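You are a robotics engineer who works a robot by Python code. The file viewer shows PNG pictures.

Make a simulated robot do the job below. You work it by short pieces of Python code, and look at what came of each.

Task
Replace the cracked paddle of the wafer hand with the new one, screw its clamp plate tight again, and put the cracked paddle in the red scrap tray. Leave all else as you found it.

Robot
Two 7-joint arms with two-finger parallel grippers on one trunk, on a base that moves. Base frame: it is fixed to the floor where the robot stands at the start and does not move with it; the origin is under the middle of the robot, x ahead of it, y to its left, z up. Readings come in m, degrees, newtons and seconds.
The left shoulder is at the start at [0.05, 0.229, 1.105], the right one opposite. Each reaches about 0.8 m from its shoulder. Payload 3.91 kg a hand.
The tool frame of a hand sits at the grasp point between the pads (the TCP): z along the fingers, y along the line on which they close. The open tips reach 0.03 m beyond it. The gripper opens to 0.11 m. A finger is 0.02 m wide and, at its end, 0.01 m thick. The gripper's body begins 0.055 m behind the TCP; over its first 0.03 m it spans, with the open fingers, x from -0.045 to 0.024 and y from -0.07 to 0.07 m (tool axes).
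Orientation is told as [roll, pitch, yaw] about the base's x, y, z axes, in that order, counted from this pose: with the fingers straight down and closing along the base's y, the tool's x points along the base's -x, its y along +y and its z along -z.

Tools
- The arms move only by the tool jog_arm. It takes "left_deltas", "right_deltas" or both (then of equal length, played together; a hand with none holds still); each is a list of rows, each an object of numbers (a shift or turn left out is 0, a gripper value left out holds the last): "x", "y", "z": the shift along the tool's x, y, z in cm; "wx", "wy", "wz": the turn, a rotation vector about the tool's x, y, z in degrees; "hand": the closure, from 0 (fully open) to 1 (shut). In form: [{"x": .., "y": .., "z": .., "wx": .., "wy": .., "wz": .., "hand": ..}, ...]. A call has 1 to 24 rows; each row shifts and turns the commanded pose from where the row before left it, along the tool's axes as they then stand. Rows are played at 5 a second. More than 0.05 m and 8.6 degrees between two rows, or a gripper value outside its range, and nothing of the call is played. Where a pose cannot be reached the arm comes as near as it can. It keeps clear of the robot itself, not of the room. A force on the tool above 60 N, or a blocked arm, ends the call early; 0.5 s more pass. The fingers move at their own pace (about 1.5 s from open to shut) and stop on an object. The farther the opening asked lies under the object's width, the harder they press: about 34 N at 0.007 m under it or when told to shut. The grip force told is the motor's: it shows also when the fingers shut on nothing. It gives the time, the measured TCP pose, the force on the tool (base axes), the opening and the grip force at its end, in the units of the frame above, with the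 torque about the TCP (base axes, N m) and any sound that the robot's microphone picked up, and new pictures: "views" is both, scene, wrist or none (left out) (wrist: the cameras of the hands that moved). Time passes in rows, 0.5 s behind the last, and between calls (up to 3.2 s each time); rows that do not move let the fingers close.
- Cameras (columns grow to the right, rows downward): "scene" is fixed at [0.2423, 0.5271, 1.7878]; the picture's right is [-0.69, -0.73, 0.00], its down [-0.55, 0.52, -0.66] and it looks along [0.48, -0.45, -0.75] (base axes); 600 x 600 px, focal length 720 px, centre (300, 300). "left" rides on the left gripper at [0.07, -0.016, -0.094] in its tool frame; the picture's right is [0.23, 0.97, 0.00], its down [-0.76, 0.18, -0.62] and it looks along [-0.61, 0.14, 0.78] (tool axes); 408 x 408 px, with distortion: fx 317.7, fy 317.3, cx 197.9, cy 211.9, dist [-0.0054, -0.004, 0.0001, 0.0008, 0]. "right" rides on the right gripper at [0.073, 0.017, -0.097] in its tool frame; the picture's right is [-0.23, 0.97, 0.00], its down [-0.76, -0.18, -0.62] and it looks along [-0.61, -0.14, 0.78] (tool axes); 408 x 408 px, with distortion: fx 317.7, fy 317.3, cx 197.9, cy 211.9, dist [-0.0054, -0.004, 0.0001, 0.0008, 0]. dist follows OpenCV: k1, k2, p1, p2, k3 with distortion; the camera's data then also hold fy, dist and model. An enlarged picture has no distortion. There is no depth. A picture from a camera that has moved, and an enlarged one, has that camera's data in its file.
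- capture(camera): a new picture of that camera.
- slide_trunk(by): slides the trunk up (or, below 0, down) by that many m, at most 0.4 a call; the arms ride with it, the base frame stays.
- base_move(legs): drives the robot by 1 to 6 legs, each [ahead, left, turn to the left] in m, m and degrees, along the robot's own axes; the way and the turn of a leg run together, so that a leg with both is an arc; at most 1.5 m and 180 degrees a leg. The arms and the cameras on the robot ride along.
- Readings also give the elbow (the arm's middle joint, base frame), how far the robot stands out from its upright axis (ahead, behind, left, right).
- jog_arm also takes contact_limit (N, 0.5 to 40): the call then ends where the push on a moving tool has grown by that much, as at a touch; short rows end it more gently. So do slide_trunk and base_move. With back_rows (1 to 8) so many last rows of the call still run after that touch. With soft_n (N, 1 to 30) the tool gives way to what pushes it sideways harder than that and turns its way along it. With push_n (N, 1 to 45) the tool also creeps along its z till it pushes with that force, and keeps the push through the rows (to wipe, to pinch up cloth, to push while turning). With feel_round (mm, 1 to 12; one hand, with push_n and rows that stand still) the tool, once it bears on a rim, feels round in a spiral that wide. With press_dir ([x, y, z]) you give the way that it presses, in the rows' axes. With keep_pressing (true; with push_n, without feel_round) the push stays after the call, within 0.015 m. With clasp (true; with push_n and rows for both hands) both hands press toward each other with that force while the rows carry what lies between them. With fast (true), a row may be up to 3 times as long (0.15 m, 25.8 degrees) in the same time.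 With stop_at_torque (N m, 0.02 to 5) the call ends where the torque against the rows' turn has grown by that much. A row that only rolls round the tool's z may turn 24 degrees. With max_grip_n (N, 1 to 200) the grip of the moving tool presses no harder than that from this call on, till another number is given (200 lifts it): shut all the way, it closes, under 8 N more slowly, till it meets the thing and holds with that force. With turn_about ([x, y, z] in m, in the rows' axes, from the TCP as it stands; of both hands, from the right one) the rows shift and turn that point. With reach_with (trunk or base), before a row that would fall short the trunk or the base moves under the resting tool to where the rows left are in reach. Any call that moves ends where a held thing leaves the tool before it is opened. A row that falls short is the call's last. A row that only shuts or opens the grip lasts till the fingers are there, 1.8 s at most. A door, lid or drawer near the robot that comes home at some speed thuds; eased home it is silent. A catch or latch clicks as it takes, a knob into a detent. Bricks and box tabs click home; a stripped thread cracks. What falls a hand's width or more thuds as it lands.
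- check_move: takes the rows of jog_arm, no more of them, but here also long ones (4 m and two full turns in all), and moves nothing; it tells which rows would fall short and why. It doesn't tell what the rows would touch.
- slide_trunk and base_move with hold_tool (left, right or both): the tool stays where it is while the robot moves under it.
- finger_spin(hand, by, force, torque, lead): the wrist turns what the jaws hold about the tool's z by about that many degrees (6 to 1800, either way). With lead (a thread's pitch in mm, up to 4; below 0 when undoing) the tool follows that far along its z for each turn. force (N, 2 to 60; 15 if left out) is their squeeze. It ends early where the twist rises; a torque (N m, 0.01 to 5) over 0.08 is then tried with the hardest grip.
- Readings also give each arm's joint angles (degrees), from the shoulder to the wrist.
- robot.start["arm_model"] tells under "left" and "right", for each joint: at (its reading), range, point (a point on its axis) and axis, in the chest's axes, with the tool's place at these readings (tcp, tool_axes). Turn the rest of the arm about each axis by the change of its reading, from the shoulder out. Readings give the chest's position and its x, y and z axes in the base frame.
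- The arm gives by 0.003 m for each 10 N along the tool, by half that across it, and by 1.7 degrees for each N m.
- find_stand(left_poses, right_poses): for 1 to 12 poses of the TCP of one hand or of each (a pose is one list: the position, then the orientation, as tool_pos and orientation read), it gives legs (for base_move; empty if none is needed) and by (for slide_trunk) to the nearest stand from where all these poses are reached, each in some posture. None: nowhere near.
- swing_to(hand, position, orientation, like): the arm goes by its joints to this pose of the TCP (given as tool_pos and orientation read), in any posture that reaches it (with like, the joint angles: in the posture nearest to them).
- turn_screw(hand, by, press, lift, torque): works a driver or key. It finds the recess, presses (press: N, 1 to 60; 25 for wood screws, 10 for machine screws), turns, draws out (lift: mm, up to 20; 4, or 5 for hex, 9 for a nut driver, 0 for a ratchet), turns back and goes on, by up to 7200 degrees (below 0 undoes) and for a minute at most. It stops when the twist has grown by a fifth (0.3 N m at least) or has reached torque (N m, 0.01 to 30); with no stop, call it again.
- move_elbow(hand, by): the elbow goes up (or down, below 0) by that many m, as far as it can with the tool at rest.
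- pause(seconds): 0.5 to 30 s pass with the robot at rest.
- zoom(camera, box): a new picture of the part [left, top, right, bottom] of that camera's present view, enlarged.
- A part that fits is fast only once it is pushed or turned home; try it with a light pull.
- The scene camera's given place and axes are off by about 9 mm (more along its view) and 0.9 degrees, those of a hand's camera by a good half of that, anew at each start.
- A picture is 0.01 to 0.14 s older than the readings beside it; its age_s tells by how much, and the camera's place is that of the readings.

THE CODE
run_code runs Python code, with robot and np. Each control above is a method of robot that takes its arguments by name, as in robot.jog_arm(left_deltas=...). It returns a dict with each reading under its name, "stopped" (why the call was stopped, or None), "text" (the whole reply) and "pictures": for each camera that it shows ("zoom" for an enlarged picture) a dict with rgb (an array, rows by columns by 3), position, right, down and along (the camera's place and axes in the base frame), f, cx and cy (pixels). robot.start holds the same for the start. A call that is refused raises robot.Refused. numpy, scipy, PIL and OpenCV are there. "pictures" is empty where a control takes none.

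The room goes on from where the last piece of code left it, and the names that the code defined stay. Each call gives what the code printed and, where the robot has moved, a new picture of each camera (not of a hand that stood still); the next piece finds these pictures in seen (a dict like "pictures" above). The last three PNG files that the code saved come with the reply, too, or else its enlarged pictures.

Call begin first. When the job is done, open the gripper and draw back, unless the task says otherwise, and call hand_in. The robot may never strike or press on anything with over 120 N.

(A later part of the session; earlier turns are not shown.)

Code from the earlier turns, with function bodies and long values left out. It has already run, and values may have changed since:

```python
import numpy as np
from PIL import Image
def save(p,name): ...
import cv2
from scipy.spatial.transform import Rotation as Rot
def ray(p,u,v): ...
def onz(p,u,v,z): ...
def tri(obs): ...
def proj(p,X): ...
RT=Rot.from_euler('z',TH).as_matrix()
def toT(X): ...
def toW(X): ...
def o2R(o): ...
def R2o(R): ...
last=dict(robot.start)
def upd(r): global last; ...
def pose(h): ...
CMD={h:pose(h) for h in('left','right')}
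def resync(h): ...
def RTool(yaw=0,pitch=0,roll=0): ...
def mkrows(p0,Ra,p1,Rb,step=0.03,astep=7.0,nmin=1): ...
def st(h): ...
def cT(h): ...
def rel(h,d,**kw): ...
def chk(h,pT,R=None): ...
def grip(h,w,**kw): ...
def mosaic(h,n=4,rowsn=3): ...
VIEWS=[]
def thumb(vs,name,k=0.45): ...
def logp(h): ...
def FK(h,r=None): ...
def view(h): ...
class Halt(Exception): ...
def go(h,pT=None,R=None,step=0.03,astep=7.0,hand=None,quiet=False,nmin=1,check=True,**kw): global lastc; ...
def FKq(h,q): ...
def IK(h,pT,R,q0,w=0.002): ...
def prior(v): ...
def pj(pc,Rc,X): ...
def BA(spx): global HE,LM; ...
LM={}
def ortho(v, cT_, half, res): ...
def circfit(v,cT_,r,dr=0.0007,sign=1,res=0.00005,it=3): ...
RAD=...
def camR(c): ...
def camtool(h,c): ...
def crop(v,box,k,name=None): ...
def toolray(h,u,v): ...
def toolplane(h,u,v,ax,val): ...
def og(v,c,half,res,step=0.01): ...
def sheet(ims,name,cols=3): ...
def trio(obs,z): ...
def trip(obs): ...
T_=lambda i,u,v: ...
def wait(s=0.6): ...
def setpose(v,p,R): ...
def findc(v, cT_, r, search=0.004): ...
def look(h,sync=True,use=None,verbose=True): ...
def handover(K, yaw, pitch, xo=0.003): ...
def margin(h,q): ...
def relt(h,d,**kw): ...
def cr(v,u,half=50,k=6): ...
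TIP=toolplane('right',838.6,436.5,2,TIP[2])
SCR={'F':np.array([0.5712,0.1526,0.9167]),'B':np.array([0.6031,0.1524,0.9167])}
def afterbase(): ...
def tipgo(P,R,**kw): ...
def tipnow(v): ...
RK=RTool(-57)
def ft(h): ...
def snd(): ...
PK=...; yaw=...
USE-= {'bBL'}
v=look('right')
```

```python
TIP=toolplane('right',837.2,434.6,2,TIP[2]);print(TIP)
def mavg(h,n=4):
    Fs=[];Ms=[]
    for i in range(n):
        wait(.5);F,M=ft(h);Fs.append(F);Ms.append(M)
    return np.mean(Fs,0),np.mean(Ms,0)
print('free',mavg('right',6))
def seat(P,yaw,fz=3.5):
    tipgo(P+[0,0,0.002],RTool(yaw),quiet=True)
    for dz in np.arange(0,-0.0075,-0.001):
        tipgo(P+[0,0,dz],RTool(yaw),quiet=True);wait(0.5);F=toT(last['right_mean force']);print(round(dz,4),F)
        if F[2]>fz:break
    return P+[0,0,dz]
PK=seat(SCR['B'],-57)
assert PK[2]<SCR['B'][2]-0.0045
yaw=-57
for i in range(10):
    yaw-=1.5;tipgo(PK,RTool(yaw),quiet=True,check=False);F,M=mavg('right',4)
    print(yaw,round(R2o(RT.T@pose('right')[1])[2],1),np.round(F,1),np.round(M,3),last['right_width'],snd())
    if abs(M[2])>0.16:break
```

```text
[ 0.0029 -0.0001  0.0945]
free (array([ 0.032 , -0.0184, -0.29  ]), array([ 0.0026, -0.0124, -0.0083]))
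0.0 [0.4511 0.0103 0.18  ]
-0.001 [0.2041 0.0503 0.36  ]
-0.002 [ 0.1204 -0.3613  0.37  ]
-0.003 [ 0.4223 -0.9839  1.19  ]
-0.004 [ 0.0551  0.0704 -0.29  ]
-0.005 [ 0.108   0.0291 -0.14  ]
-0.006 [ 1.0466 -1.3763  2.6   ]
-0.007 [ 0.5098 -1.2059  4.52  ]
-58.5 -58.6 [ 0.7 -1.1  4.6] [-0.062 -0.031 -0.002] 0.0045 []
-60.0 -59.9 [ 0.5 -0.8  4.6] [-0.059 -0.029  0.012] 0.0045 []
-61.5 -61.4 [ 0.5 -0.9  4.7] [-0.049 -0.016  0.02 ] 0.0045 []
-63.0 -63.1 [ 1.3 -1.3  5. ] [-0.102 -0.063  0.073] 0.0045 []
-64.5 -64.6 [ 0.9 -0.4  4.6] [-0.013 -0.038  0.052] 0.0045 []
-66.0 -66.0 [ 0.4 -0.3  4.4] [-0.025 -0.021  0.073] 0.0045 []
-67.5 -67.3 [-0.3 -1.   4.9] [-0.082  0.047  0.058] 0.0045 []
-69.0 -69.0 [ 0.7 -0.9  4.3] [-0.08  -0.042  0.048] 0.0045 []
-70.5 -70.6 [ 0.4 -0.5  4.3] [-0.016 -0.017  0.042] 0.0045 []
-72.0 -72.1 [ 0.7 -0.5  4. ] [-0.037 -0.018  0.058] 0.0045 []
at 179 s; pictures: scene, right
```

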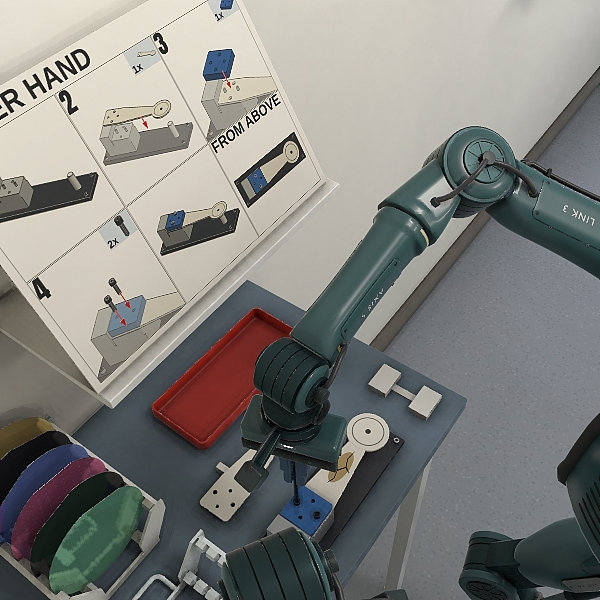

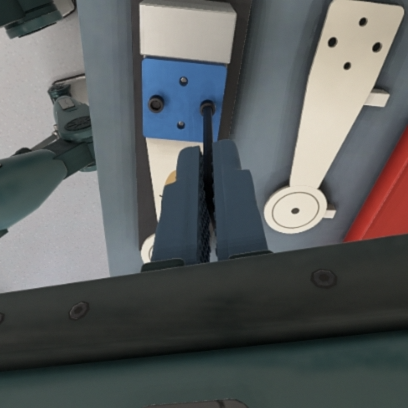

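```python
def gam(im,g=.5):return (255*(im/255.)**g).astype(np.uint8)
tipgo(PK+[0,0,0.002],RTool(yaw+3),quiet=True,check=False)
tipgo(SCR['B']+[0,0,0.025],RTool(yaw+3),step=0.005)
v=look('right')
sheet([gam(ortho(x,SCR[k],0.006,0.00003)) for k in 'FB' for x in(VIEWS[25],VIEWS[26],VIEWS[28],v)],'a.png',4)
sheet([cr(v,(838.6,436.5)),cr(v,(860,900),100,3)],'b.png',2)
```

```text
right T [0.6032 0.1501 1.0382] ori [  0.1  -0.1 -68.8] err mm [-1.   0.4  2. ] deg [-0.1 -0.1 -0.2] F [-0.2 -0.8 -0.4] M [-0.   -0.05 -0.01] w 0.0045 g 34.2 q [117.8, 1.2, -113.4, 79.1, -57.5, 75.7, -25.6] elb [ 0.57 -0.14  1.29]
view 29 ['dL', 'dR', 'nB', 'nR', 'nd'] rms px 0.31 tool [0.6038 0.1501 1.0376] [  0.26  -0.06 -69.03] vs cmd [-0.42  0.34  1.34] [ 0.04 -0.26 -0.03] vs read [ 0.4 -0.1 -0.5]
origin (788, 386) scale 6
origin (760, 800) scale 3
at 182 s; pictures: scene, right, a.png, b.png
```

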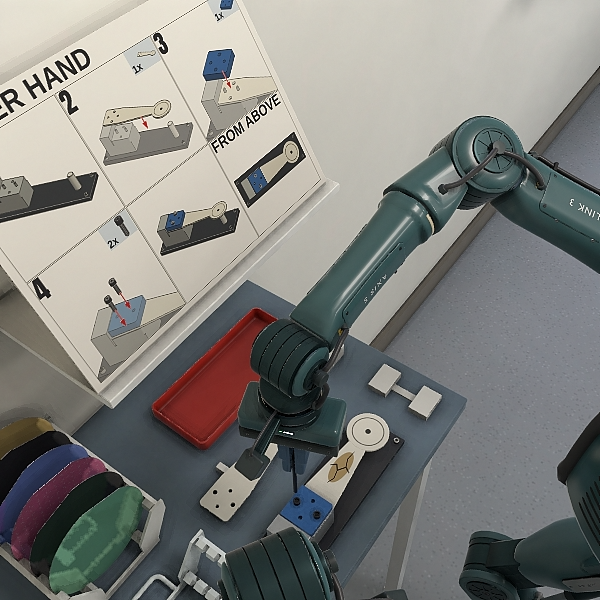

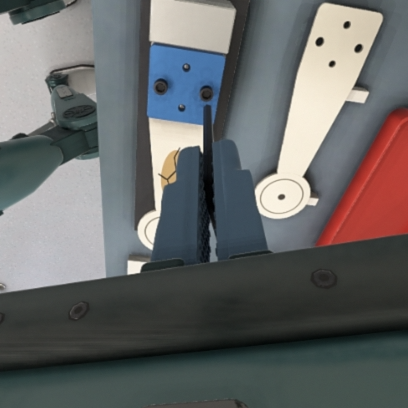

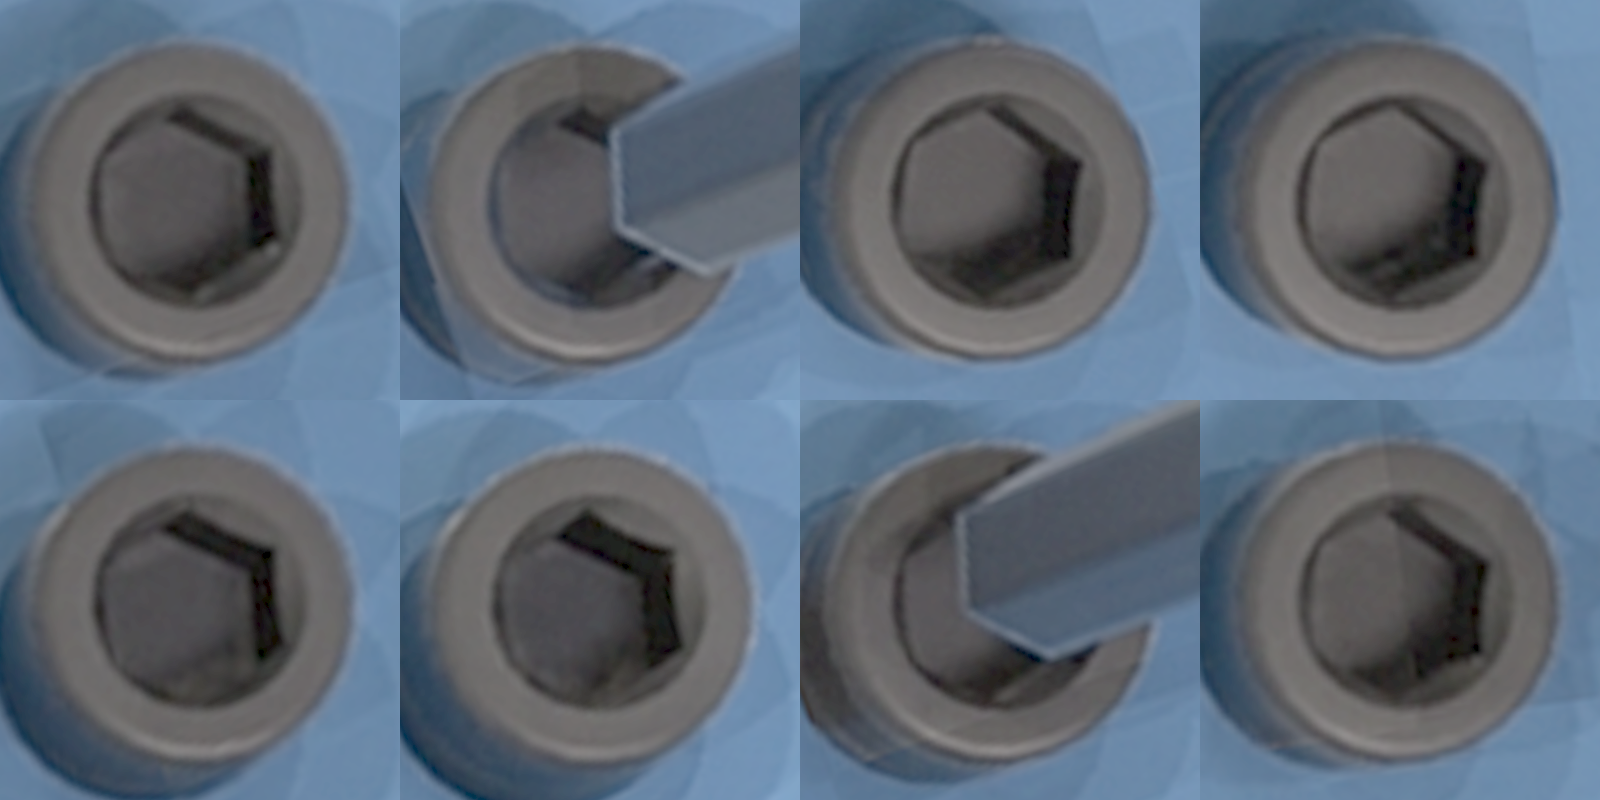

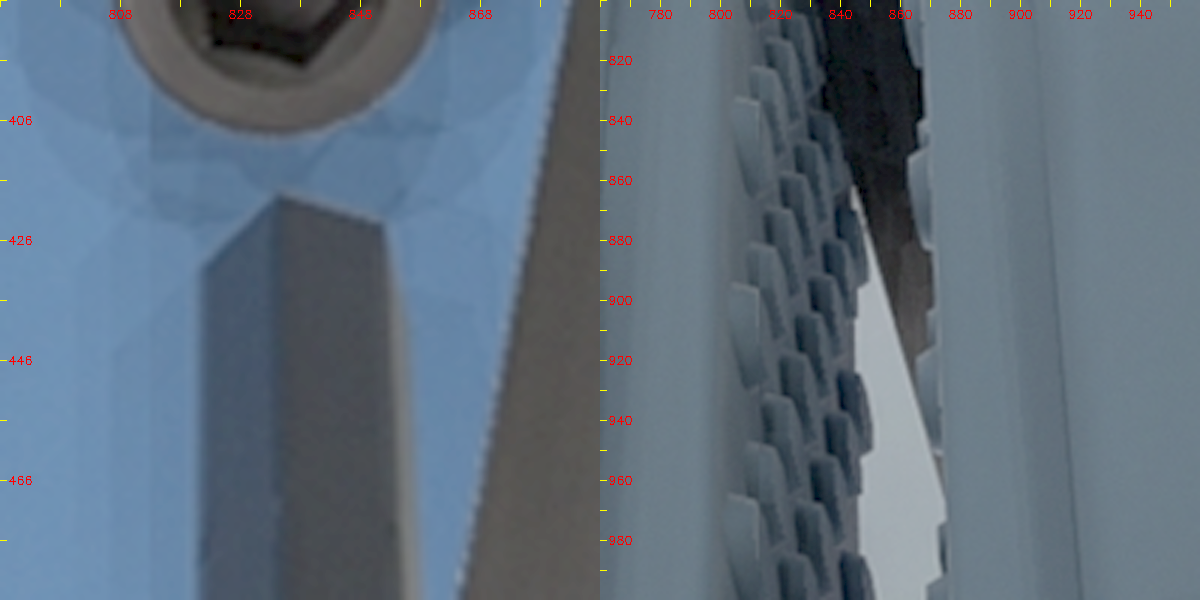

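```python
TIP=toolplane('right',839.5,436,2,TIP[2]);print(TIP)
tipgo(SCR['B']+[0,0,0.005],RTool(-65));v=look('right')
PK=seat(SCR['B'],-65)
assert PK[2]<SCR['B'][2]-0.0045
def twist(deg,step,lim,dz=0):
    # turn about the key's tip; deg>0 = clockwise from above (tighten)
    n=int(round(abs(deg)/step));y0=R2o(RT.T@pose('right')[1])[2]
    rows=[{'wz':float(deg/n),'z':float(dz*100/n)} for i in range(n)]
    r=upd(robot.jog_arm(right_deltas=rows,turn_about=[float(x) for x in TIP],stop_at_torque=lim))
    y1=R2o(RT.T@pose('right')[1])[2]
    if r['stopped']: 
        p,R=CMD['right'];tip=p+R@TIP;R=RTool(y1);CMD['right']=(tip-R@TIP,R)
    else:
        p,R=CMD['right'];tip=p+R@TIP+R[:,2]*dz;R=R@Rot.from_euler('z',deg,degrees=True).as_matrix();CMD['right']=(tip-R@TIP,R)
    print('yaw %.1f -> %.1f'%(y0,y1),r['stopped'],*[np.round(x,2) for x in ft('right')],last['right_width'],snd());return r
r=twist(-15,3,0.12)
```

```text
[0.0026 0.0002 0.0945]
right T [0.6032 0.1506 1.0166] ori [  0.2  -0.2 -65.4] err mm [-0.8  0.6  0.4] deg [-0.2 -0.2  0.4] F [ 0.5 -0.   0.4] M [-0.01  0.    0.  ] w 0.0045 g 34.1 q [115.7, 1.2, -114.2, 80.2, -59.6, 73.6, -28.0] elb [ 0.57 -0.14  1.28]
view 30 ['dL', 'dR', 'nB', 'nL', 'nR', 'nd'] rms px 0.39 tool [0.6029 0.1498 1.0167] [  0.19  -0.08 -65.04] vs cmd [-1.06 -0.18  0.47] [ 0.   -0.21 -0.04] vs read [ 0.2 -1.1  0.3]
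0.0 [-0.3729 -0.0772 -0.15  ]
-0.001 [-0.1686  0.0241  0.62  ]
-0.002 [-0.6652 -0.7117  2.12  ]
-0.003 [-0.2152  0.1458 -0.24  ]
-0.004 [ 0.0777 -0.2199  1.52  ]
-0.005 [-0.3686 -0.5577  4.5   ]
yaw -64.9 -> -50.4 None [-0.89 -0.84  4.1 ] [-0.07  0.11 -0.1 ] 0.0045 []
at 191 s; pictures: scene, right, 669_zoom.png, 670_zoom.png, 671_zoom.png
```

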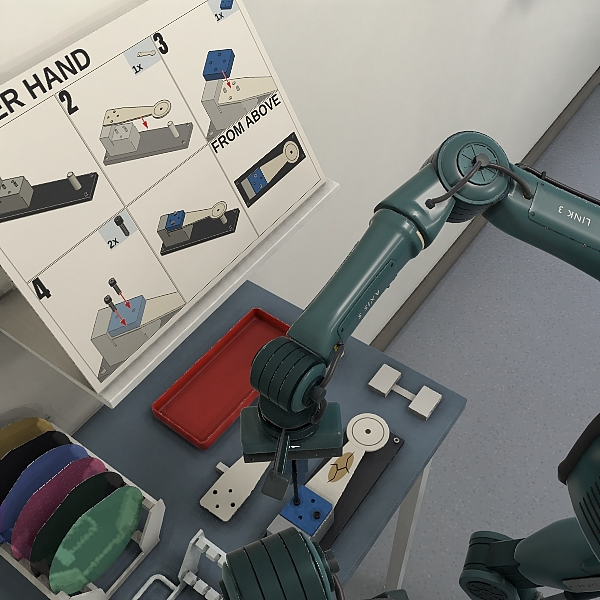

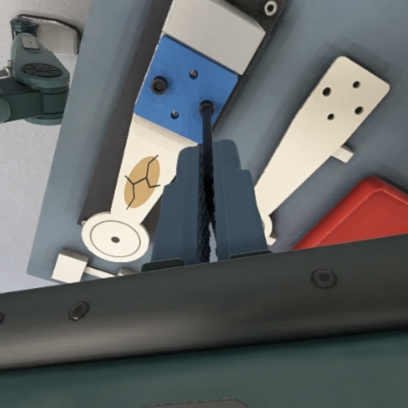

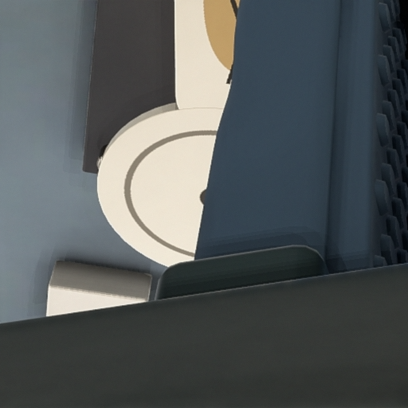

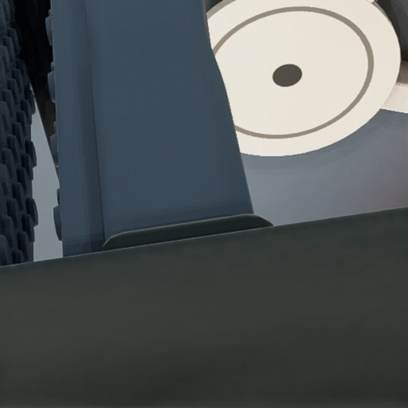

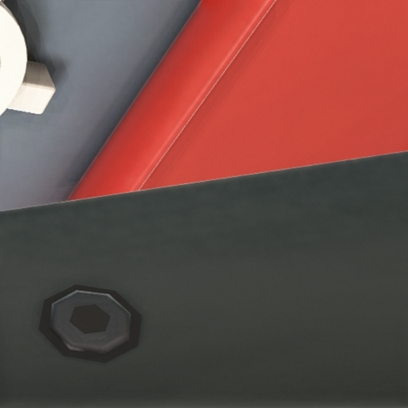

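```python
for i in range(11):
    r=twist(-10,5,0.25,dz=-0.001*10/360)
    if r['stopped']:break
```

```text
yaw -50.4 -> -40.5 None [-1.29  0.16  4.5 ] [ 0.05  0.14 -0.06] 0.0045 []
yaw -40.5 -> -30.4 None [-3.04 -0.4   4.1 ] [ 0.01  0.16 -0.03] 0.0045 []
yaw -30.4 -> -20.6 None [-1.89 -0.74  3.6 ] [ 0.02  0.16 -0.06] 0.0045 []
yaw -20.6 -> -10.2 None [-0.82 -0.04  3.9 ] [0.   0.17 0.01] 0.0045 []
yaw -10.2 -> -0.2 None [-2.31  0.16  3.8 ] [-0.01  0.14 -0.05] 0.0045 []
yaw -0.2 -> 10.0 None [-1.77 -0.15  3.4 ] [0.01 0.16 0.  ] 0.0045 []
yaw 10.0 -> 19.8 None [-1.76  0.36  4.8 ] [0.01 0.14 0.  ] 0.0045 []
yaw 19.8 -> 29.9 None [-1.98 -0.72  3.7 ] [ 0.    0.2  -0.03] 0.0045 []
yaw 29.9 -> 40.0 None [-1.43 -0.01  3.2 ] [-0.01  0.15 -0.04] 0.0045 []
yaw 40.0 -> 49.9 None [-2.2  -0.27  4.1 ] [-0.11  0.08 -0.03] 0.0045 []
yaw 49.9 -> 59.6 None [-2.39 -0.23  4.2 ] [ 0.1   0.18 -0.02] 0.0045 []
at 199 s; pictures: scene, right
```

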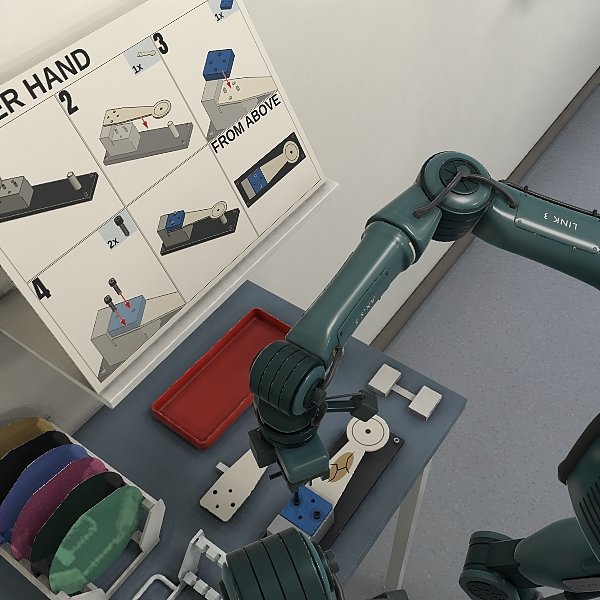

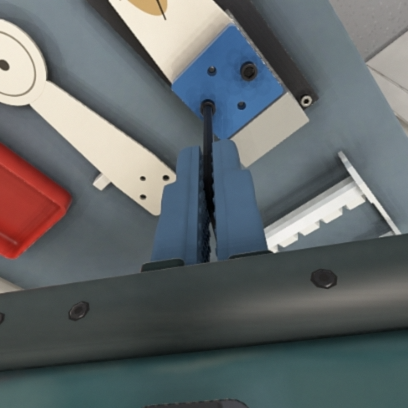

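```python
tp=toT(CMD['right'][0]+CMD['right'][1]@TIP)
tipgo(tp+[-0.0005,0,0.002],RTool(56),quiet=True,check=False)
tipgo(tp+[-0.0005,0,0.02],RTool(56),step=0.005)
go('right',(0.58,0.05,1.10),RTool(40))
go('right',(0.56,-0.12,1.12),RTool(30))
r=upd(robot.base_move(legs=[[0,0,-27.5]]));print(r['stopped']);afterbase()
```

```text
right T [0.6051 0.1561 1.0244] ori [ 0.1  0.  55.9] err mm [ 0.9  1.7 -2.1] deg [-0.1 -0.   0.1] F [0.  0.2 0.1] M [-0.02  0.   -0.02] w 0.0045 g 33.1 q [107.1, 3.2, -101.5, 78.1, -71.0, 83.6, -146.2] elb [ 0.58 -0.14  1.24]
right T [0.5812 0.0486 1.0978] ori [ 0.3  0.2 39.9] err mm [ 1.2 -1.4 -2.2] deg [-0.3  0.2  0.1] F [ 0.2  0.8 -1.3] M [ 0.03  0.01 -0.02] w 0.0045 g 33.4 q [118.4, 22.3, -98.8, 100.1, -63.5, 87.9, -127.0] elb [ 0.58 -0.25  1.29]
right T [ 0.5602 -0.1203  1.1181] ori [ 0.1  0.2 30.2] err mm [ 0.2 -0.3 -1.9] deg [-0.1  0.2 -0.2] F [ 0.1  0.7 -0.4] M [0.01 0.02 0.01] w 0.0045 g 33.8 q [126.8, 54.2, -99.2, 123.8, -60.6, 95.5, -123.2] elb [ 0.53 -0.41  1.27]
None
base [ 0.187  -0.0298] -9.9 stands [0.43, 0.295, 0.563, 0.531]
left T [0.6092 0.1812 1.1197] ori [-0.2 -0.1  0.5] err mm [0. 0. 0.] deg [0. 0. 0.] F [ 0.4 -0.5  0.3] M [ 0.03 -0.02 -0.01] w 0.0198 g 0.1 q [131.7, 62.5, -110.0, 112.7, -66.2, 98.8, -120.9] elb [0.44 0.43 1.25]
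right T [ 0.4779 -0.2832  1.119 ] ori [0.1 0.1 2.6] err mm [0. 0. 0.] deg [0. 0. 0.] F [-0.3 -0.1  0.9] M [ 0.01 -0.01  0.02] w 0.0045 g 34.2 q [126.8, 54.2, -99.2, 123.8, -60.5, 95.5, -123.2] elb [ 0.31 -0.53  1.27]
at 206 s; pictures: scene, right, left
```

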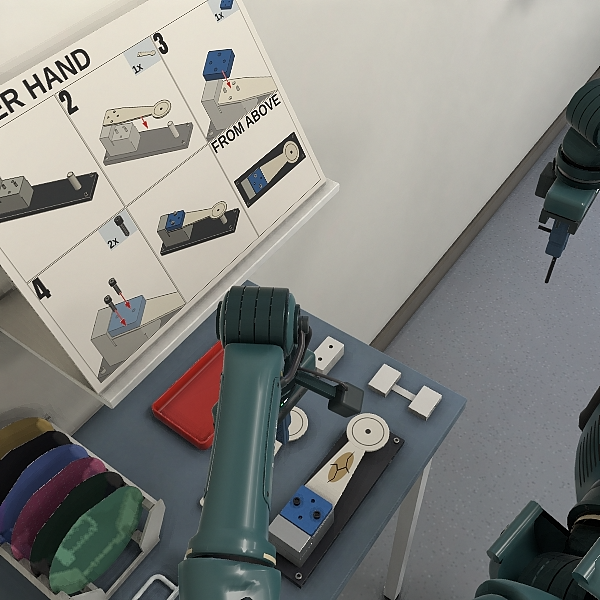

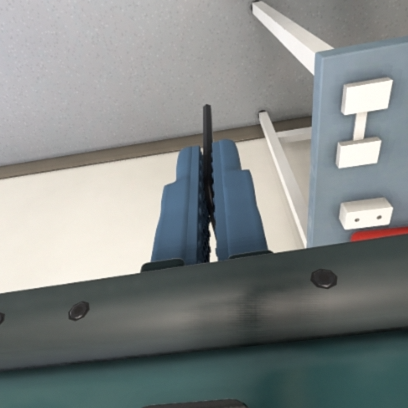

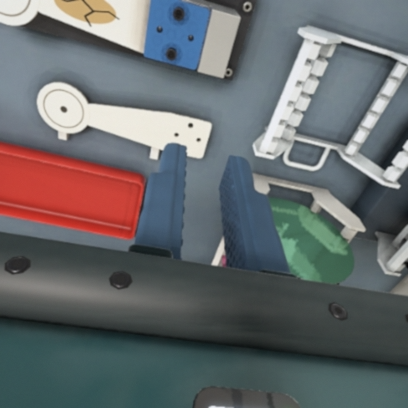

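```python
RS=RTool(89.5)
go('left',SCR['F']+[0,0,0.07],RS)
v=look('left')
go('left',SCR['F']+[0,0,0.034],RS,step=0.01)
v=look('left');Image.fromarray(v['img'][100:1000,400:1300]).save('a.png')
def probe(h,P,z0,z1,dz=0.0007,fz=2.5,R=None):
    out=[]
    for z in np.arange(z0,z1-1e-9,-dz):
        go(h,(P[0],P[1],z),R,quiet=True,check=False);wait(.5);F=toT(last[h+'_mean force']);out.append((z,F));print(round(z,4),F,np.round(toT(last[h+'_moment']),2))
        if F[2]>fz or np.linalg.norm(F[:2])>6:break
    return out
go('left',(SCR['F'][0],SCR['F'][1],0.944),RS,step=0.003,contact_limit=4)
o=probe('left',SCR['F'],0.9428,0.938)
```

```text
left T [0.5719 0.1539 0.9859] ori [-0.1 -0.4 89.6] err mm [ 0.7  1.3 -0.8] deg [ 0.1 -0.4 -0.1] F [0.  0.1 0.7] M [0.03 0.01 0.  ] w 0.0198 g 0.2 q [123.3, 62.6, -122.9, 128.6, -80.3, 79.1, -19.8] elb [0.45 0.43 1.23]
view 31 ['dL', 'dR', 'nF', 'nL', 'nR'] rms px 0.22 tool [0.572  0.1534 0.9882] [-0.07 -0.28 89.54] vs cmd [0.83 0.79 1.54] [ 0.28 -0.07  0.04] vs read [ 0.3 -0.6  2. ]
left T [0.5709 0.1533 0.9492] ori [-0.1 -0.3 89.4] err mm [-0.3  0.7 -1.5] deg [ 0.1 -0.3  0.1] F [-0.3 -0.  -0.6] M [0.05 0.02 0.01] w 0.0198 g 0.1 q [116.5, 62.6, -123.1, 128.8, -86.5, 75.7, -18.4] elb [0.46 0.42 1.22]
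view 32 ['dR', 'nF'] rms px 0.05 tool [0.5712 0.153  0.95  ] [-0.13 -0.26 89.51] vs cmd [ 0.    0.44 -0.73] [ 0.26 -0.14  0.01] vs read [ 0.4 -0.2  1.1]
left T [0.5714 0.1535 0.9441] ori [-0.1 -0.3 89.5] err mm [0.2 0.9 0.1] deg [ 0.1 -0.3  0. ] F [-0.2 -0.3  0.1] M [0.02 0.01 0.  ] w 0.0198 g 0.0 q [115.6, 62.3, -123.5, 128.7, -87.5, 74.9, -18.1] elb [0.47 0.42 1.21]
0.9428 [0.2533 0.6934 0.77  ] [-0.01 -0.01  0.  ]
0.9421 [-0.1865  0.538   3.04  ] [-0.05 -0.04  0.01]
at 215 s; pictures: scene, left, a.png
```

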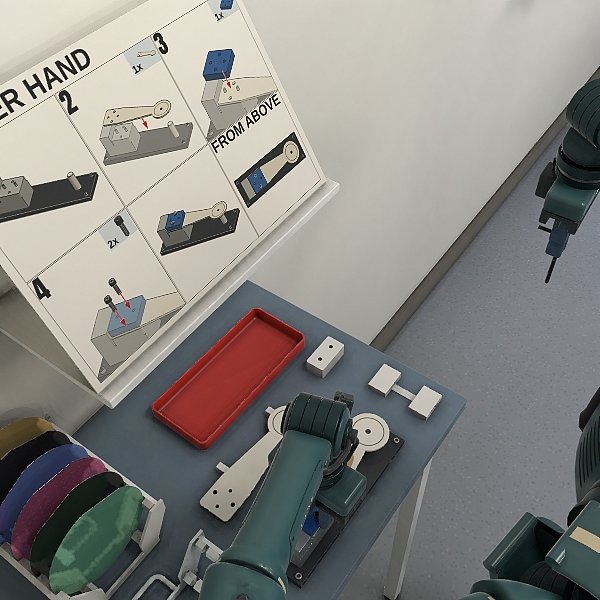

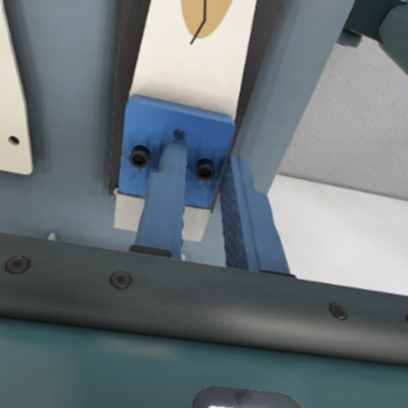

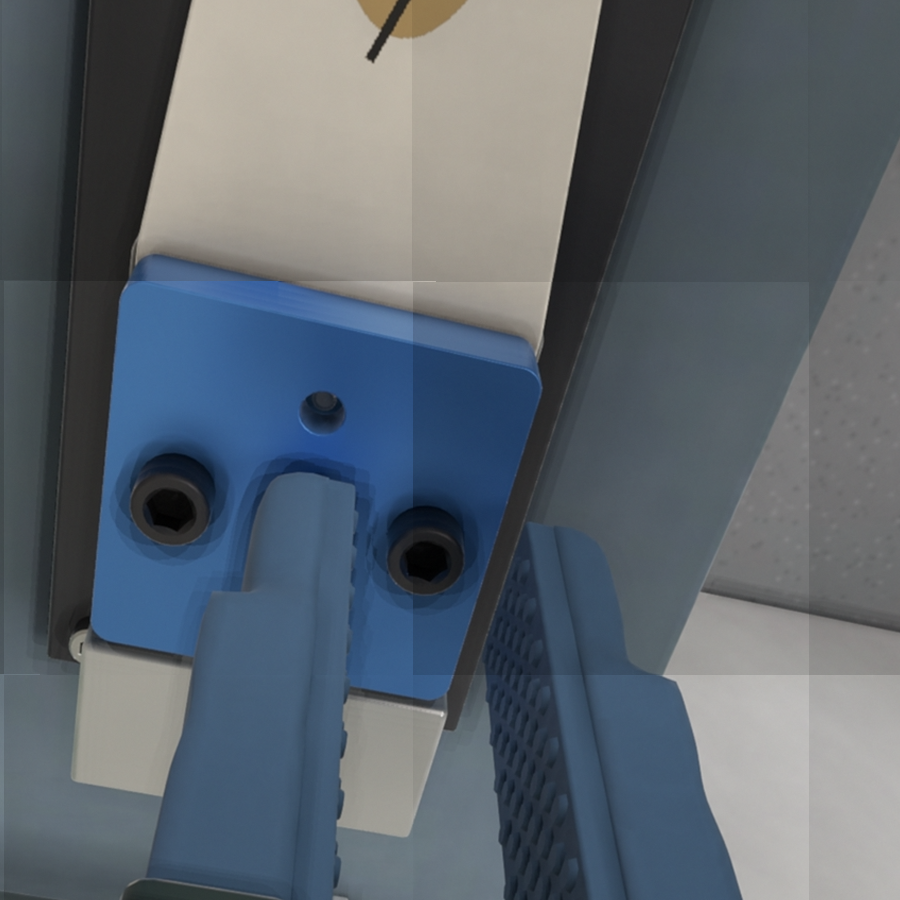

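```python
FT=0.0323
go('left',(SCR['F'][0],SCR['F'][1]-0.0003,0.9440),RS)
r=upd(robot.finger_spin(hand='left',by=-720,lead=-1.0,force=15));print(r['stopped'],snd(),r['time_s']);st('left')
r=robot.zoom(camera='left',box=[140,100,280,240]);save(r['pictures']['zoom'],'a.png')
```

```text
left T [0.5711 0.1512 0.9435] ori [-0.1 -0.2 89.5] err mm [-0.1 -1.1 -0.5] deg [ 0.1 -0.2  0. ] F [-0.8 -0.3  1.2] M [ 0.01 -0.    0.02] w 0.0196 g 0.0 q [115.5, 62.2, -123.4, 128.6, -87.4, 74.9, -18.1] elb [0.47 0.42 1.21]
None ['fingers rolled: -720.0', 'strokes: 6'] 268.8
left T [0.5709 0.1516 0.9468] ori [-0.1 -0.2 89.8] err mm [-0.3 -0.7  2.8] deg [ 0.1 -0.2 -0.3] F [-1.  -0.4  0.4] M [ 0.01  0.03 -0.01] w 0.0165 g 0.1 q [68.9, 65.1, -69.9, 128.9, -96.5, 96.1, -18.5] elb [0.46 0.43 1.1 ]
at 269 s; pictures: scene, left, a.png
```

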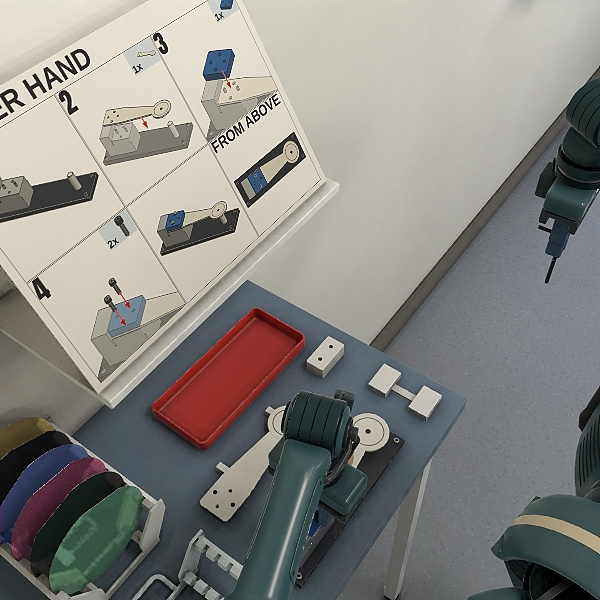

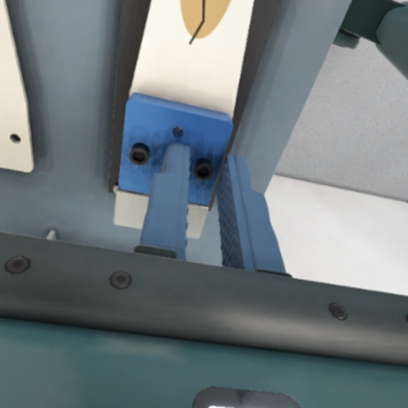

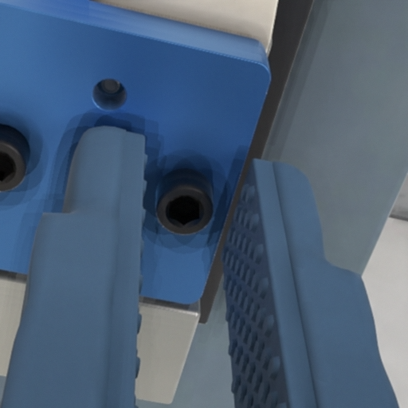

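```python
def screwz(v,k,z0):
    # height of a screw's top face, from where its socket appears
    best=None
    for z in np.arange(z0-0.004,z0+0.004,0.001):
        c,r_,q=circfit(v,np.array([*SCR[k][:2],z]),0.0031,dr=.0005);
        if best is None or (abs(r_-.0031)<.0003 and q<best[0]):best=(q,c,r_)
    o=toT(v['C'][0]);d=best[1]-o;t=((SCR[k][:2]-o[:2])@d[:2])/(d[:2]@d[:2]);X=o+t*d
    return X,best[2],best[0]
r=upd(robot.move_elbow(hand='left',by=0.12));st('left')
resync('left');CMD['left']=(CMD['left'][0],RS)
v=look('left');print(screwz(v,'F',0.919),screwz(v,'B',0.917))
Image.fromarray(gam(v['img'][400:900,500:1000],.7)).save('a.png')
```

```text
left T [0.5707 0.1516 0.947 ] ori [-0.1 -0.2 89.8] err mm [-0.5 -0.7  3. ] deg [ 0.1 -0.2 -0.3] F [ 0.2 -0.4  0. ] M [-0.02 -0.01  0.05] w 0.0165 g 0.1 q [119.6, 61.2, -127.6, 128.9, -86.2, 72.8, -17.9] elb [0.46 0.42 1.22]
view 33 ['dR', 'nF'] rms px 0.02 tool [0.5708 0.1517 0.9472] [-0.09 -0.18 89.76] vs cmd [0.16 0.15 0.21] [ 0.18 -0.1   0.26] vs read [0.1 0.3 0.2]
(array([0.5713, 0.1526, 0.9192]), np.float64(0.003038020157600567), 5.651975592010723e-05) (array([0.6031, 0.1524, 0.9169]), np.float64(0.003196143578917105), 1.6342260741755227e-05)
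at 271 s; pictures: scene, a.png
```

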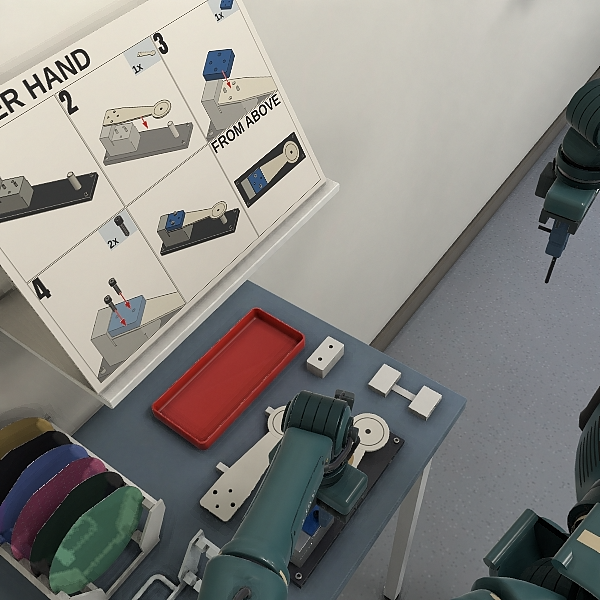

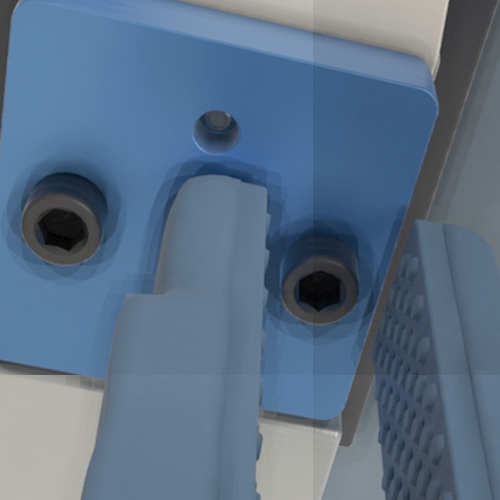

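```python
go('left',(SCR['F'][0],SCR['F'][1],0.9457),RS)
r=upd(robot.finger_spin(hand='left',by=-1440,lead=-1.0,force=15));print(r['stopped'],snd(),r['time_s']);st('left')
r=robot.zoom(camera='left',box=[140,100,280,240]);save(r['pictures']['zoom'],'a.png')
```

```text
left T [0.5714 0.1511 0.9452] ori [-0.1 -0.2 89.8] err mm [ 0.2 -1.5 -0.5] deg [ 0.1 -0.2 -0.3] F [1.2 0.3 0.2] M [0.02 0.01 0.  ] w 0.0165 g 0.0 q [119.2, 61.3, -127.6, 128.7, -86.5, 72.7, -18.0] elb [0.46 0.42 1.22]
it has come off its thread and is still held ['fingers rolled: -1070.0', 'strokes: 7', 'stopped: it has come off its thread and is still held'] 338.4
left T [0.5712 0.1515 0.9539] ori [  0.2   0.2 -99.5] err mm [-0.  -1.1  8.2] deg [   0.3    0.3 -171. ] F [ 0.5 -0.3  0.2] M [-0.05  0.04 -0.01] w 0.0082 g 14.6 q [58.0, 62.4, -56.0, 129.0, -98.4, 102.9, 151.6] elb [0.46 0.42 1.08]
at 338 s; pictures: scene, left, a.png
```

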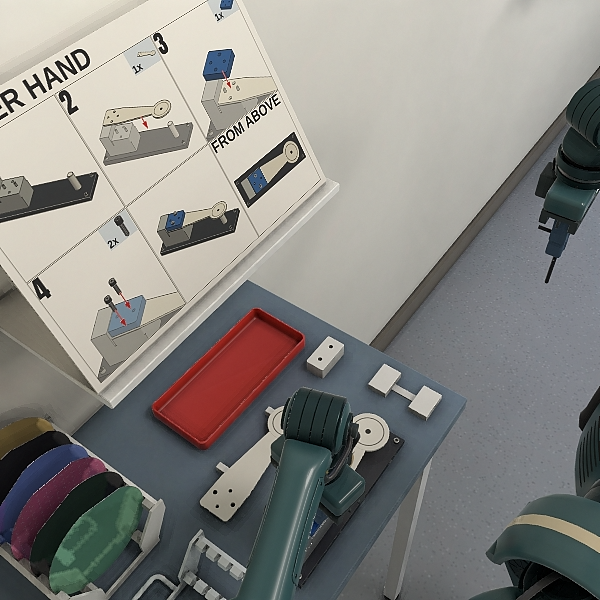

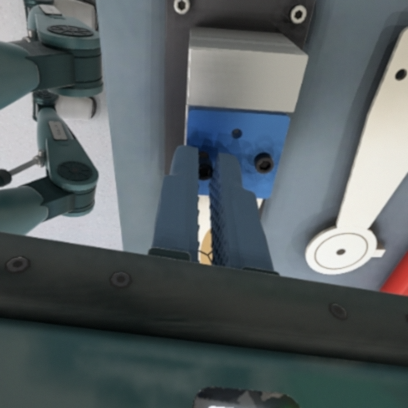

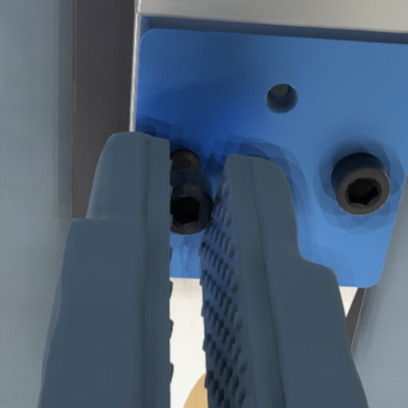

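```python
resync('left');CMD['left']=(toW((SCR['F'][0],SCR['F'][1]-0.0005,0.9539)),RTool(-99.5))
for i in range(3):
    rel('left',[0,0,0.005],quiet=True);print(ft('left'))
rel('left',[0,0,0.015])
r=upd(robot.move_elbow(hand='left',by=0.14));st('left')
v=look('left');Image.fromarray(gam(v['img'][300:900,550:1150],.7)).save('a.png')
sheet([cr(v,(830,620),100,4)],'b.png',1)
```

```text
(array([-0.0797, -0.392 , -0.3   ]), array([ 0.0138,  0.0176, -0.01  ]))
(array([-0.0199, -0.098 , -0.1   ]), array([ 0.0332, -0.0374,  0.01  ]))
(array([ 0.1527, -1.2557,  0.    ]), array([ 0.0234, -0.0354,  0.02  ]))
left T [0.569  0.1526 0.9829] ori [  0.2   0.2 -99.5] err mm [-2.2  0.5 -1. ] deg [-0.2  0.2  0. ] F [ 0.3  0.  -0.2] M [ 0.03  0.04 -0.03] w 0.0082 g 14.6 q [62.6, 62.0, -55.0, 129.2, -93.6, 106.0, 153.1] elb [0.46 0.42 1.1 ]
left T [0.5692 0.1517 0.9828] ori [  0.2   0.3 -99.5] err mm [-2.  -0.4 -1.1] deg [-0.2  0.3  0. ] F [-0.4 -0.3  0. ] M [ 0.01 -0.   -0.02] w 0.0082 g 14.5 q [123.4, 62.3, -123.8, 129.1, -80.9, 78.1, 151.7] elb [0.45 0.43 1.24]
view 34 ['dL', 'nF', 'nR', 'nd'] rms px 0.50 tool [0.5701 0.1518 0.9828] [  0.34   0.25 -99.44] vs cmd [-1.12 -0.26 -1.06] [ 0.19 -0.38  0.06] vs read [ 1.  -0.1  0. ]
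origin (730, 520) scale 4
at 343 s; pictures: scene, left, a.png, b.png
```

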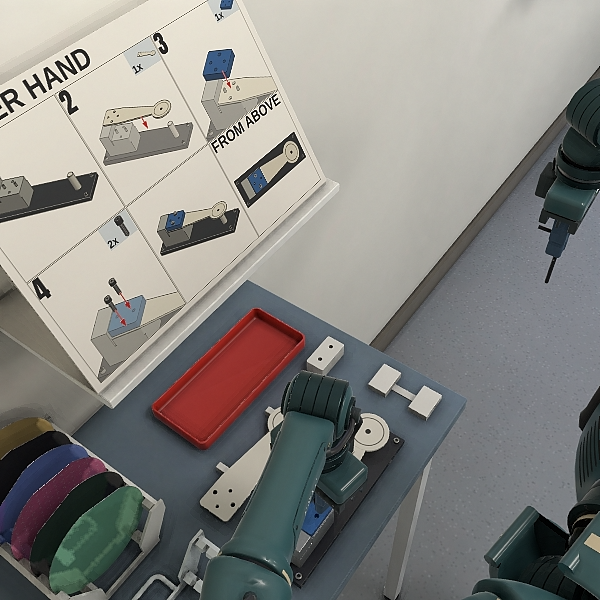

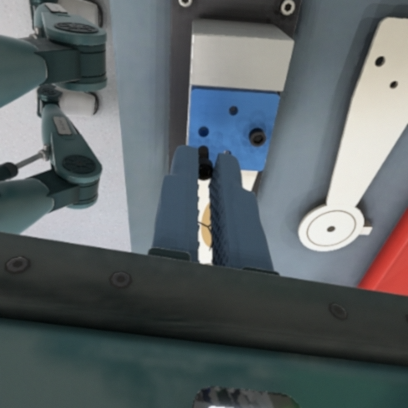

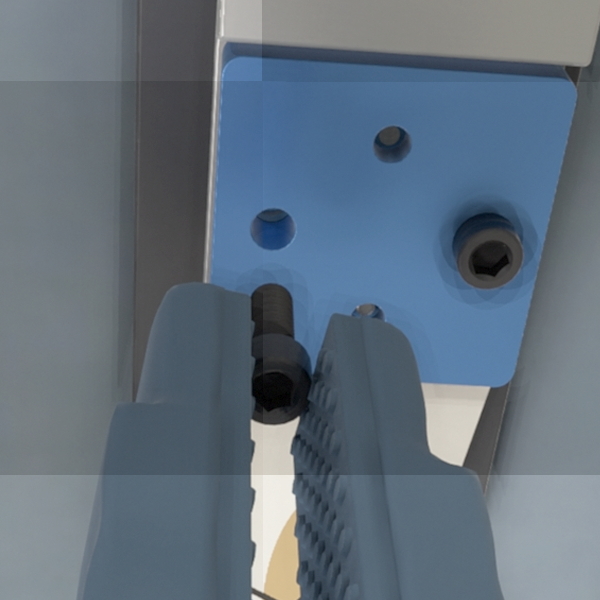

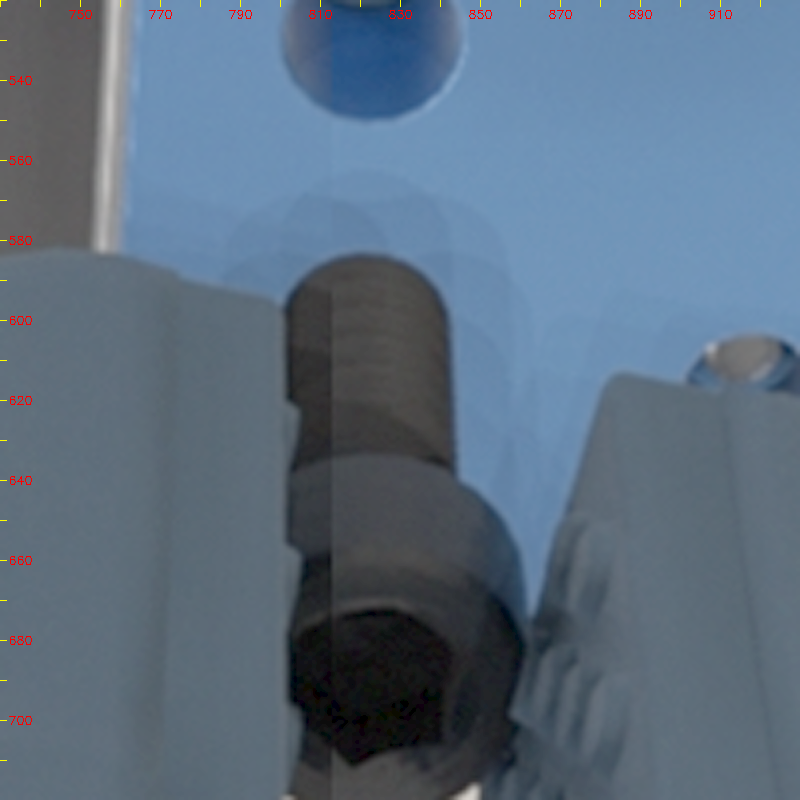

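```python
def tp_(h,P):
    t,Q=HE[h];return pj(t,Q,P)
def ring(c,r,n=60):
    a=np.linspace(0,2*np.pi,n);return np.array(c)+np.c_[np.cos(a)*r,np.sin(a)*r,0*a]
def overlay(v,curves,u=(830,650),half=90,k=4,g=.5):
    b=(int(u[0])-half,int(u[1])-half,int(u[0])+half,int(u[1])+half);im=gam(crop(v,b,k),g).copy()
    for c,col in curves:
        P=((c-np.array(b[:2]))*k-.5)
        for p in P: cv2.circle(im,(int(round(p[0])),int(round(p[1]))),1,col,-1)
    return im
def screwcurves(x,y,zt,L,dx=0):
    return [(tp_('left',ring((x,y,zt),.0031)),(255,255,0)),(tp_('left',ring((x,y,zt+.006),.005)),(0,255,0)),(tp_('left',ring((x+dx,y,zt+.006+L-.0006),.0029)),(255,0,0))]
sheet([overlay(v,screwcurves(0,0,.0265,L)) for L in(.018,.020)],'a.png',2)
print(circfit(v,np.array([*SCR['F'][:2],0.9107]),.0033))
```

```text
(array([0.5712, 0.1527, 0.9107]), np.float64(0.0032855412311631987), 2.0781579281892348e-05)
at 343 s; pictures: a.png
```

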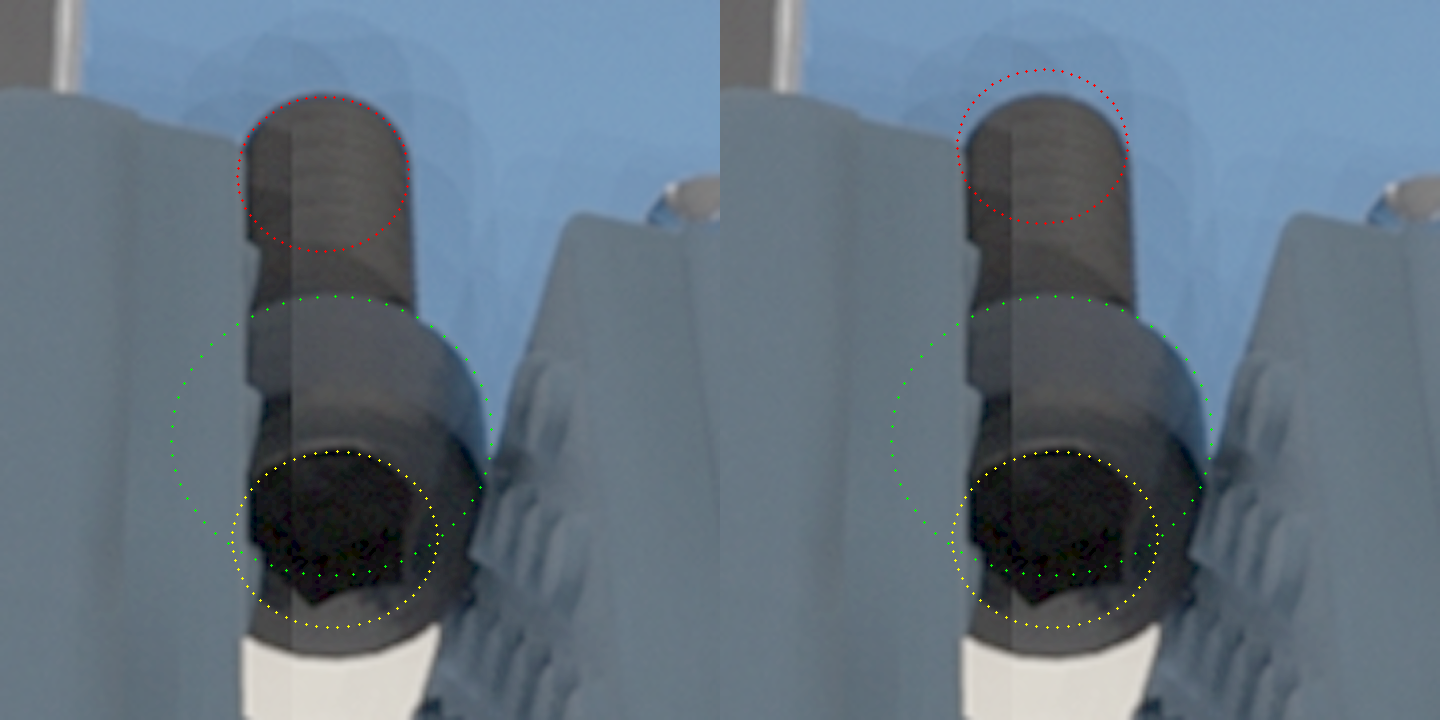

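```python
LM['pF']=toW((0.5712,0.1526,0.9107));LM['pB']=toW((0.6031,0.1524,0.9107));RAD.update(pF=.00329,pB=.00329)
H1=toT(LM['h1']);H2=toT(LM['h2'])
go('left',(0.59,0.12,1.02),RTool(180))
go('left',(0.70,-0.06,1.0),RTool(89.5))
go('left',H1+[0,0,0.07],RS)
v=look('left')
go('left',H1+[0,0,0.056],RS,step=0.007)
v=look('left');print('tip-hole',(toT(v['tool'][0]+v['tool'][1]@[0,0,.0505])-H1)*1000)
sheet([overlay(v,screwcurves(0,0,.0265,.018)+[(pj(*v['C'],np.array([toW(p) for p in ring(H1,.00326)])),(0,255,255))],u=(830,620),half=100)],'a.png',1)
```

```text
left T [0.5903 0.1215 1.021 ] ori [  0.    0.1 179.8] err mm [0.3 1.5 1. ] deg [-0.   0.1  0.2] F [ 0.1  0.2 -0.6] M [-0.01 -0.06  0.01] w 0.0082 g 14.7 q [121.3, 55.7, -114.9, 122.5, -74.8, 82.3, 71.7] elb [0.48 0.4  1.25]
left T [ 0.6985 -0.0597  1.0015] ori [-0.3 -0.2 89.4] err mm [-1.5  0.3  1.5] deg [ 0.3 -0.2  0.1] F [-0.1  0.4  1. ] M [-0.01  0.01  0.03] w 0.0082 g 14.4 q [104.5, 18.2, -104.5, 80.1, -74.9, 83.0, -21.5] elb [0.57 0.21 1.22]
left T [ 0.7203 -0.1084  0.9422] ori [-0.3 -0.2 89.3] err mm [-4.3  0.2  0.4] deg [ 0.3 -0.2  0.2] F [-0.1 -0.8  0.3] M [ 0.    0.01 -0.03] w 0.0082 g 14.5 q [96.6, 7.1, -106.0, 64.3, -77.5, 79.4, -25.6] elb [0.58 0.15 1.18]
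view 35 ['bFR', 'h1'] rms px 0.03 tool [ 0.721  -0.1085  0.9426] [-0.39 -0.09 89.39] vs cmd [-3.53  0.09  0.84] [ 0.09 -0.39 -0.11] vs read [0.5 0.1 0.5]
left T [ 0.7281 -0.107   0.9273] ori [-0.2 -0.1 89.6] err mm [ 3.6  1.6 -0.5] deg [ 0.2 -0.1 -0.1] F [ 1.3 -0.7  0.1] M [0.02 0.02 0.02] w 0.0082 g 15.2 q [95.1, 6.6, -106.6, 62.6, -78.3, 78.3, -26.4] elb [0.58 0.15 1.18]
view 36 ['bBR', 'bFR'] rms px 0.09 tool [ 0.7275 -0.1081  0.9275] [-0.24 -0.09 89.66] vs cmd [ 2.96  0.55 -0.35] [ 0.09 -0.24  0.16] vs read [-0.4 -1.3  0.2]
tip-hole [3.1705 0.6305 5.1545]
at 352 s; pictures: scene, left, a.png
```

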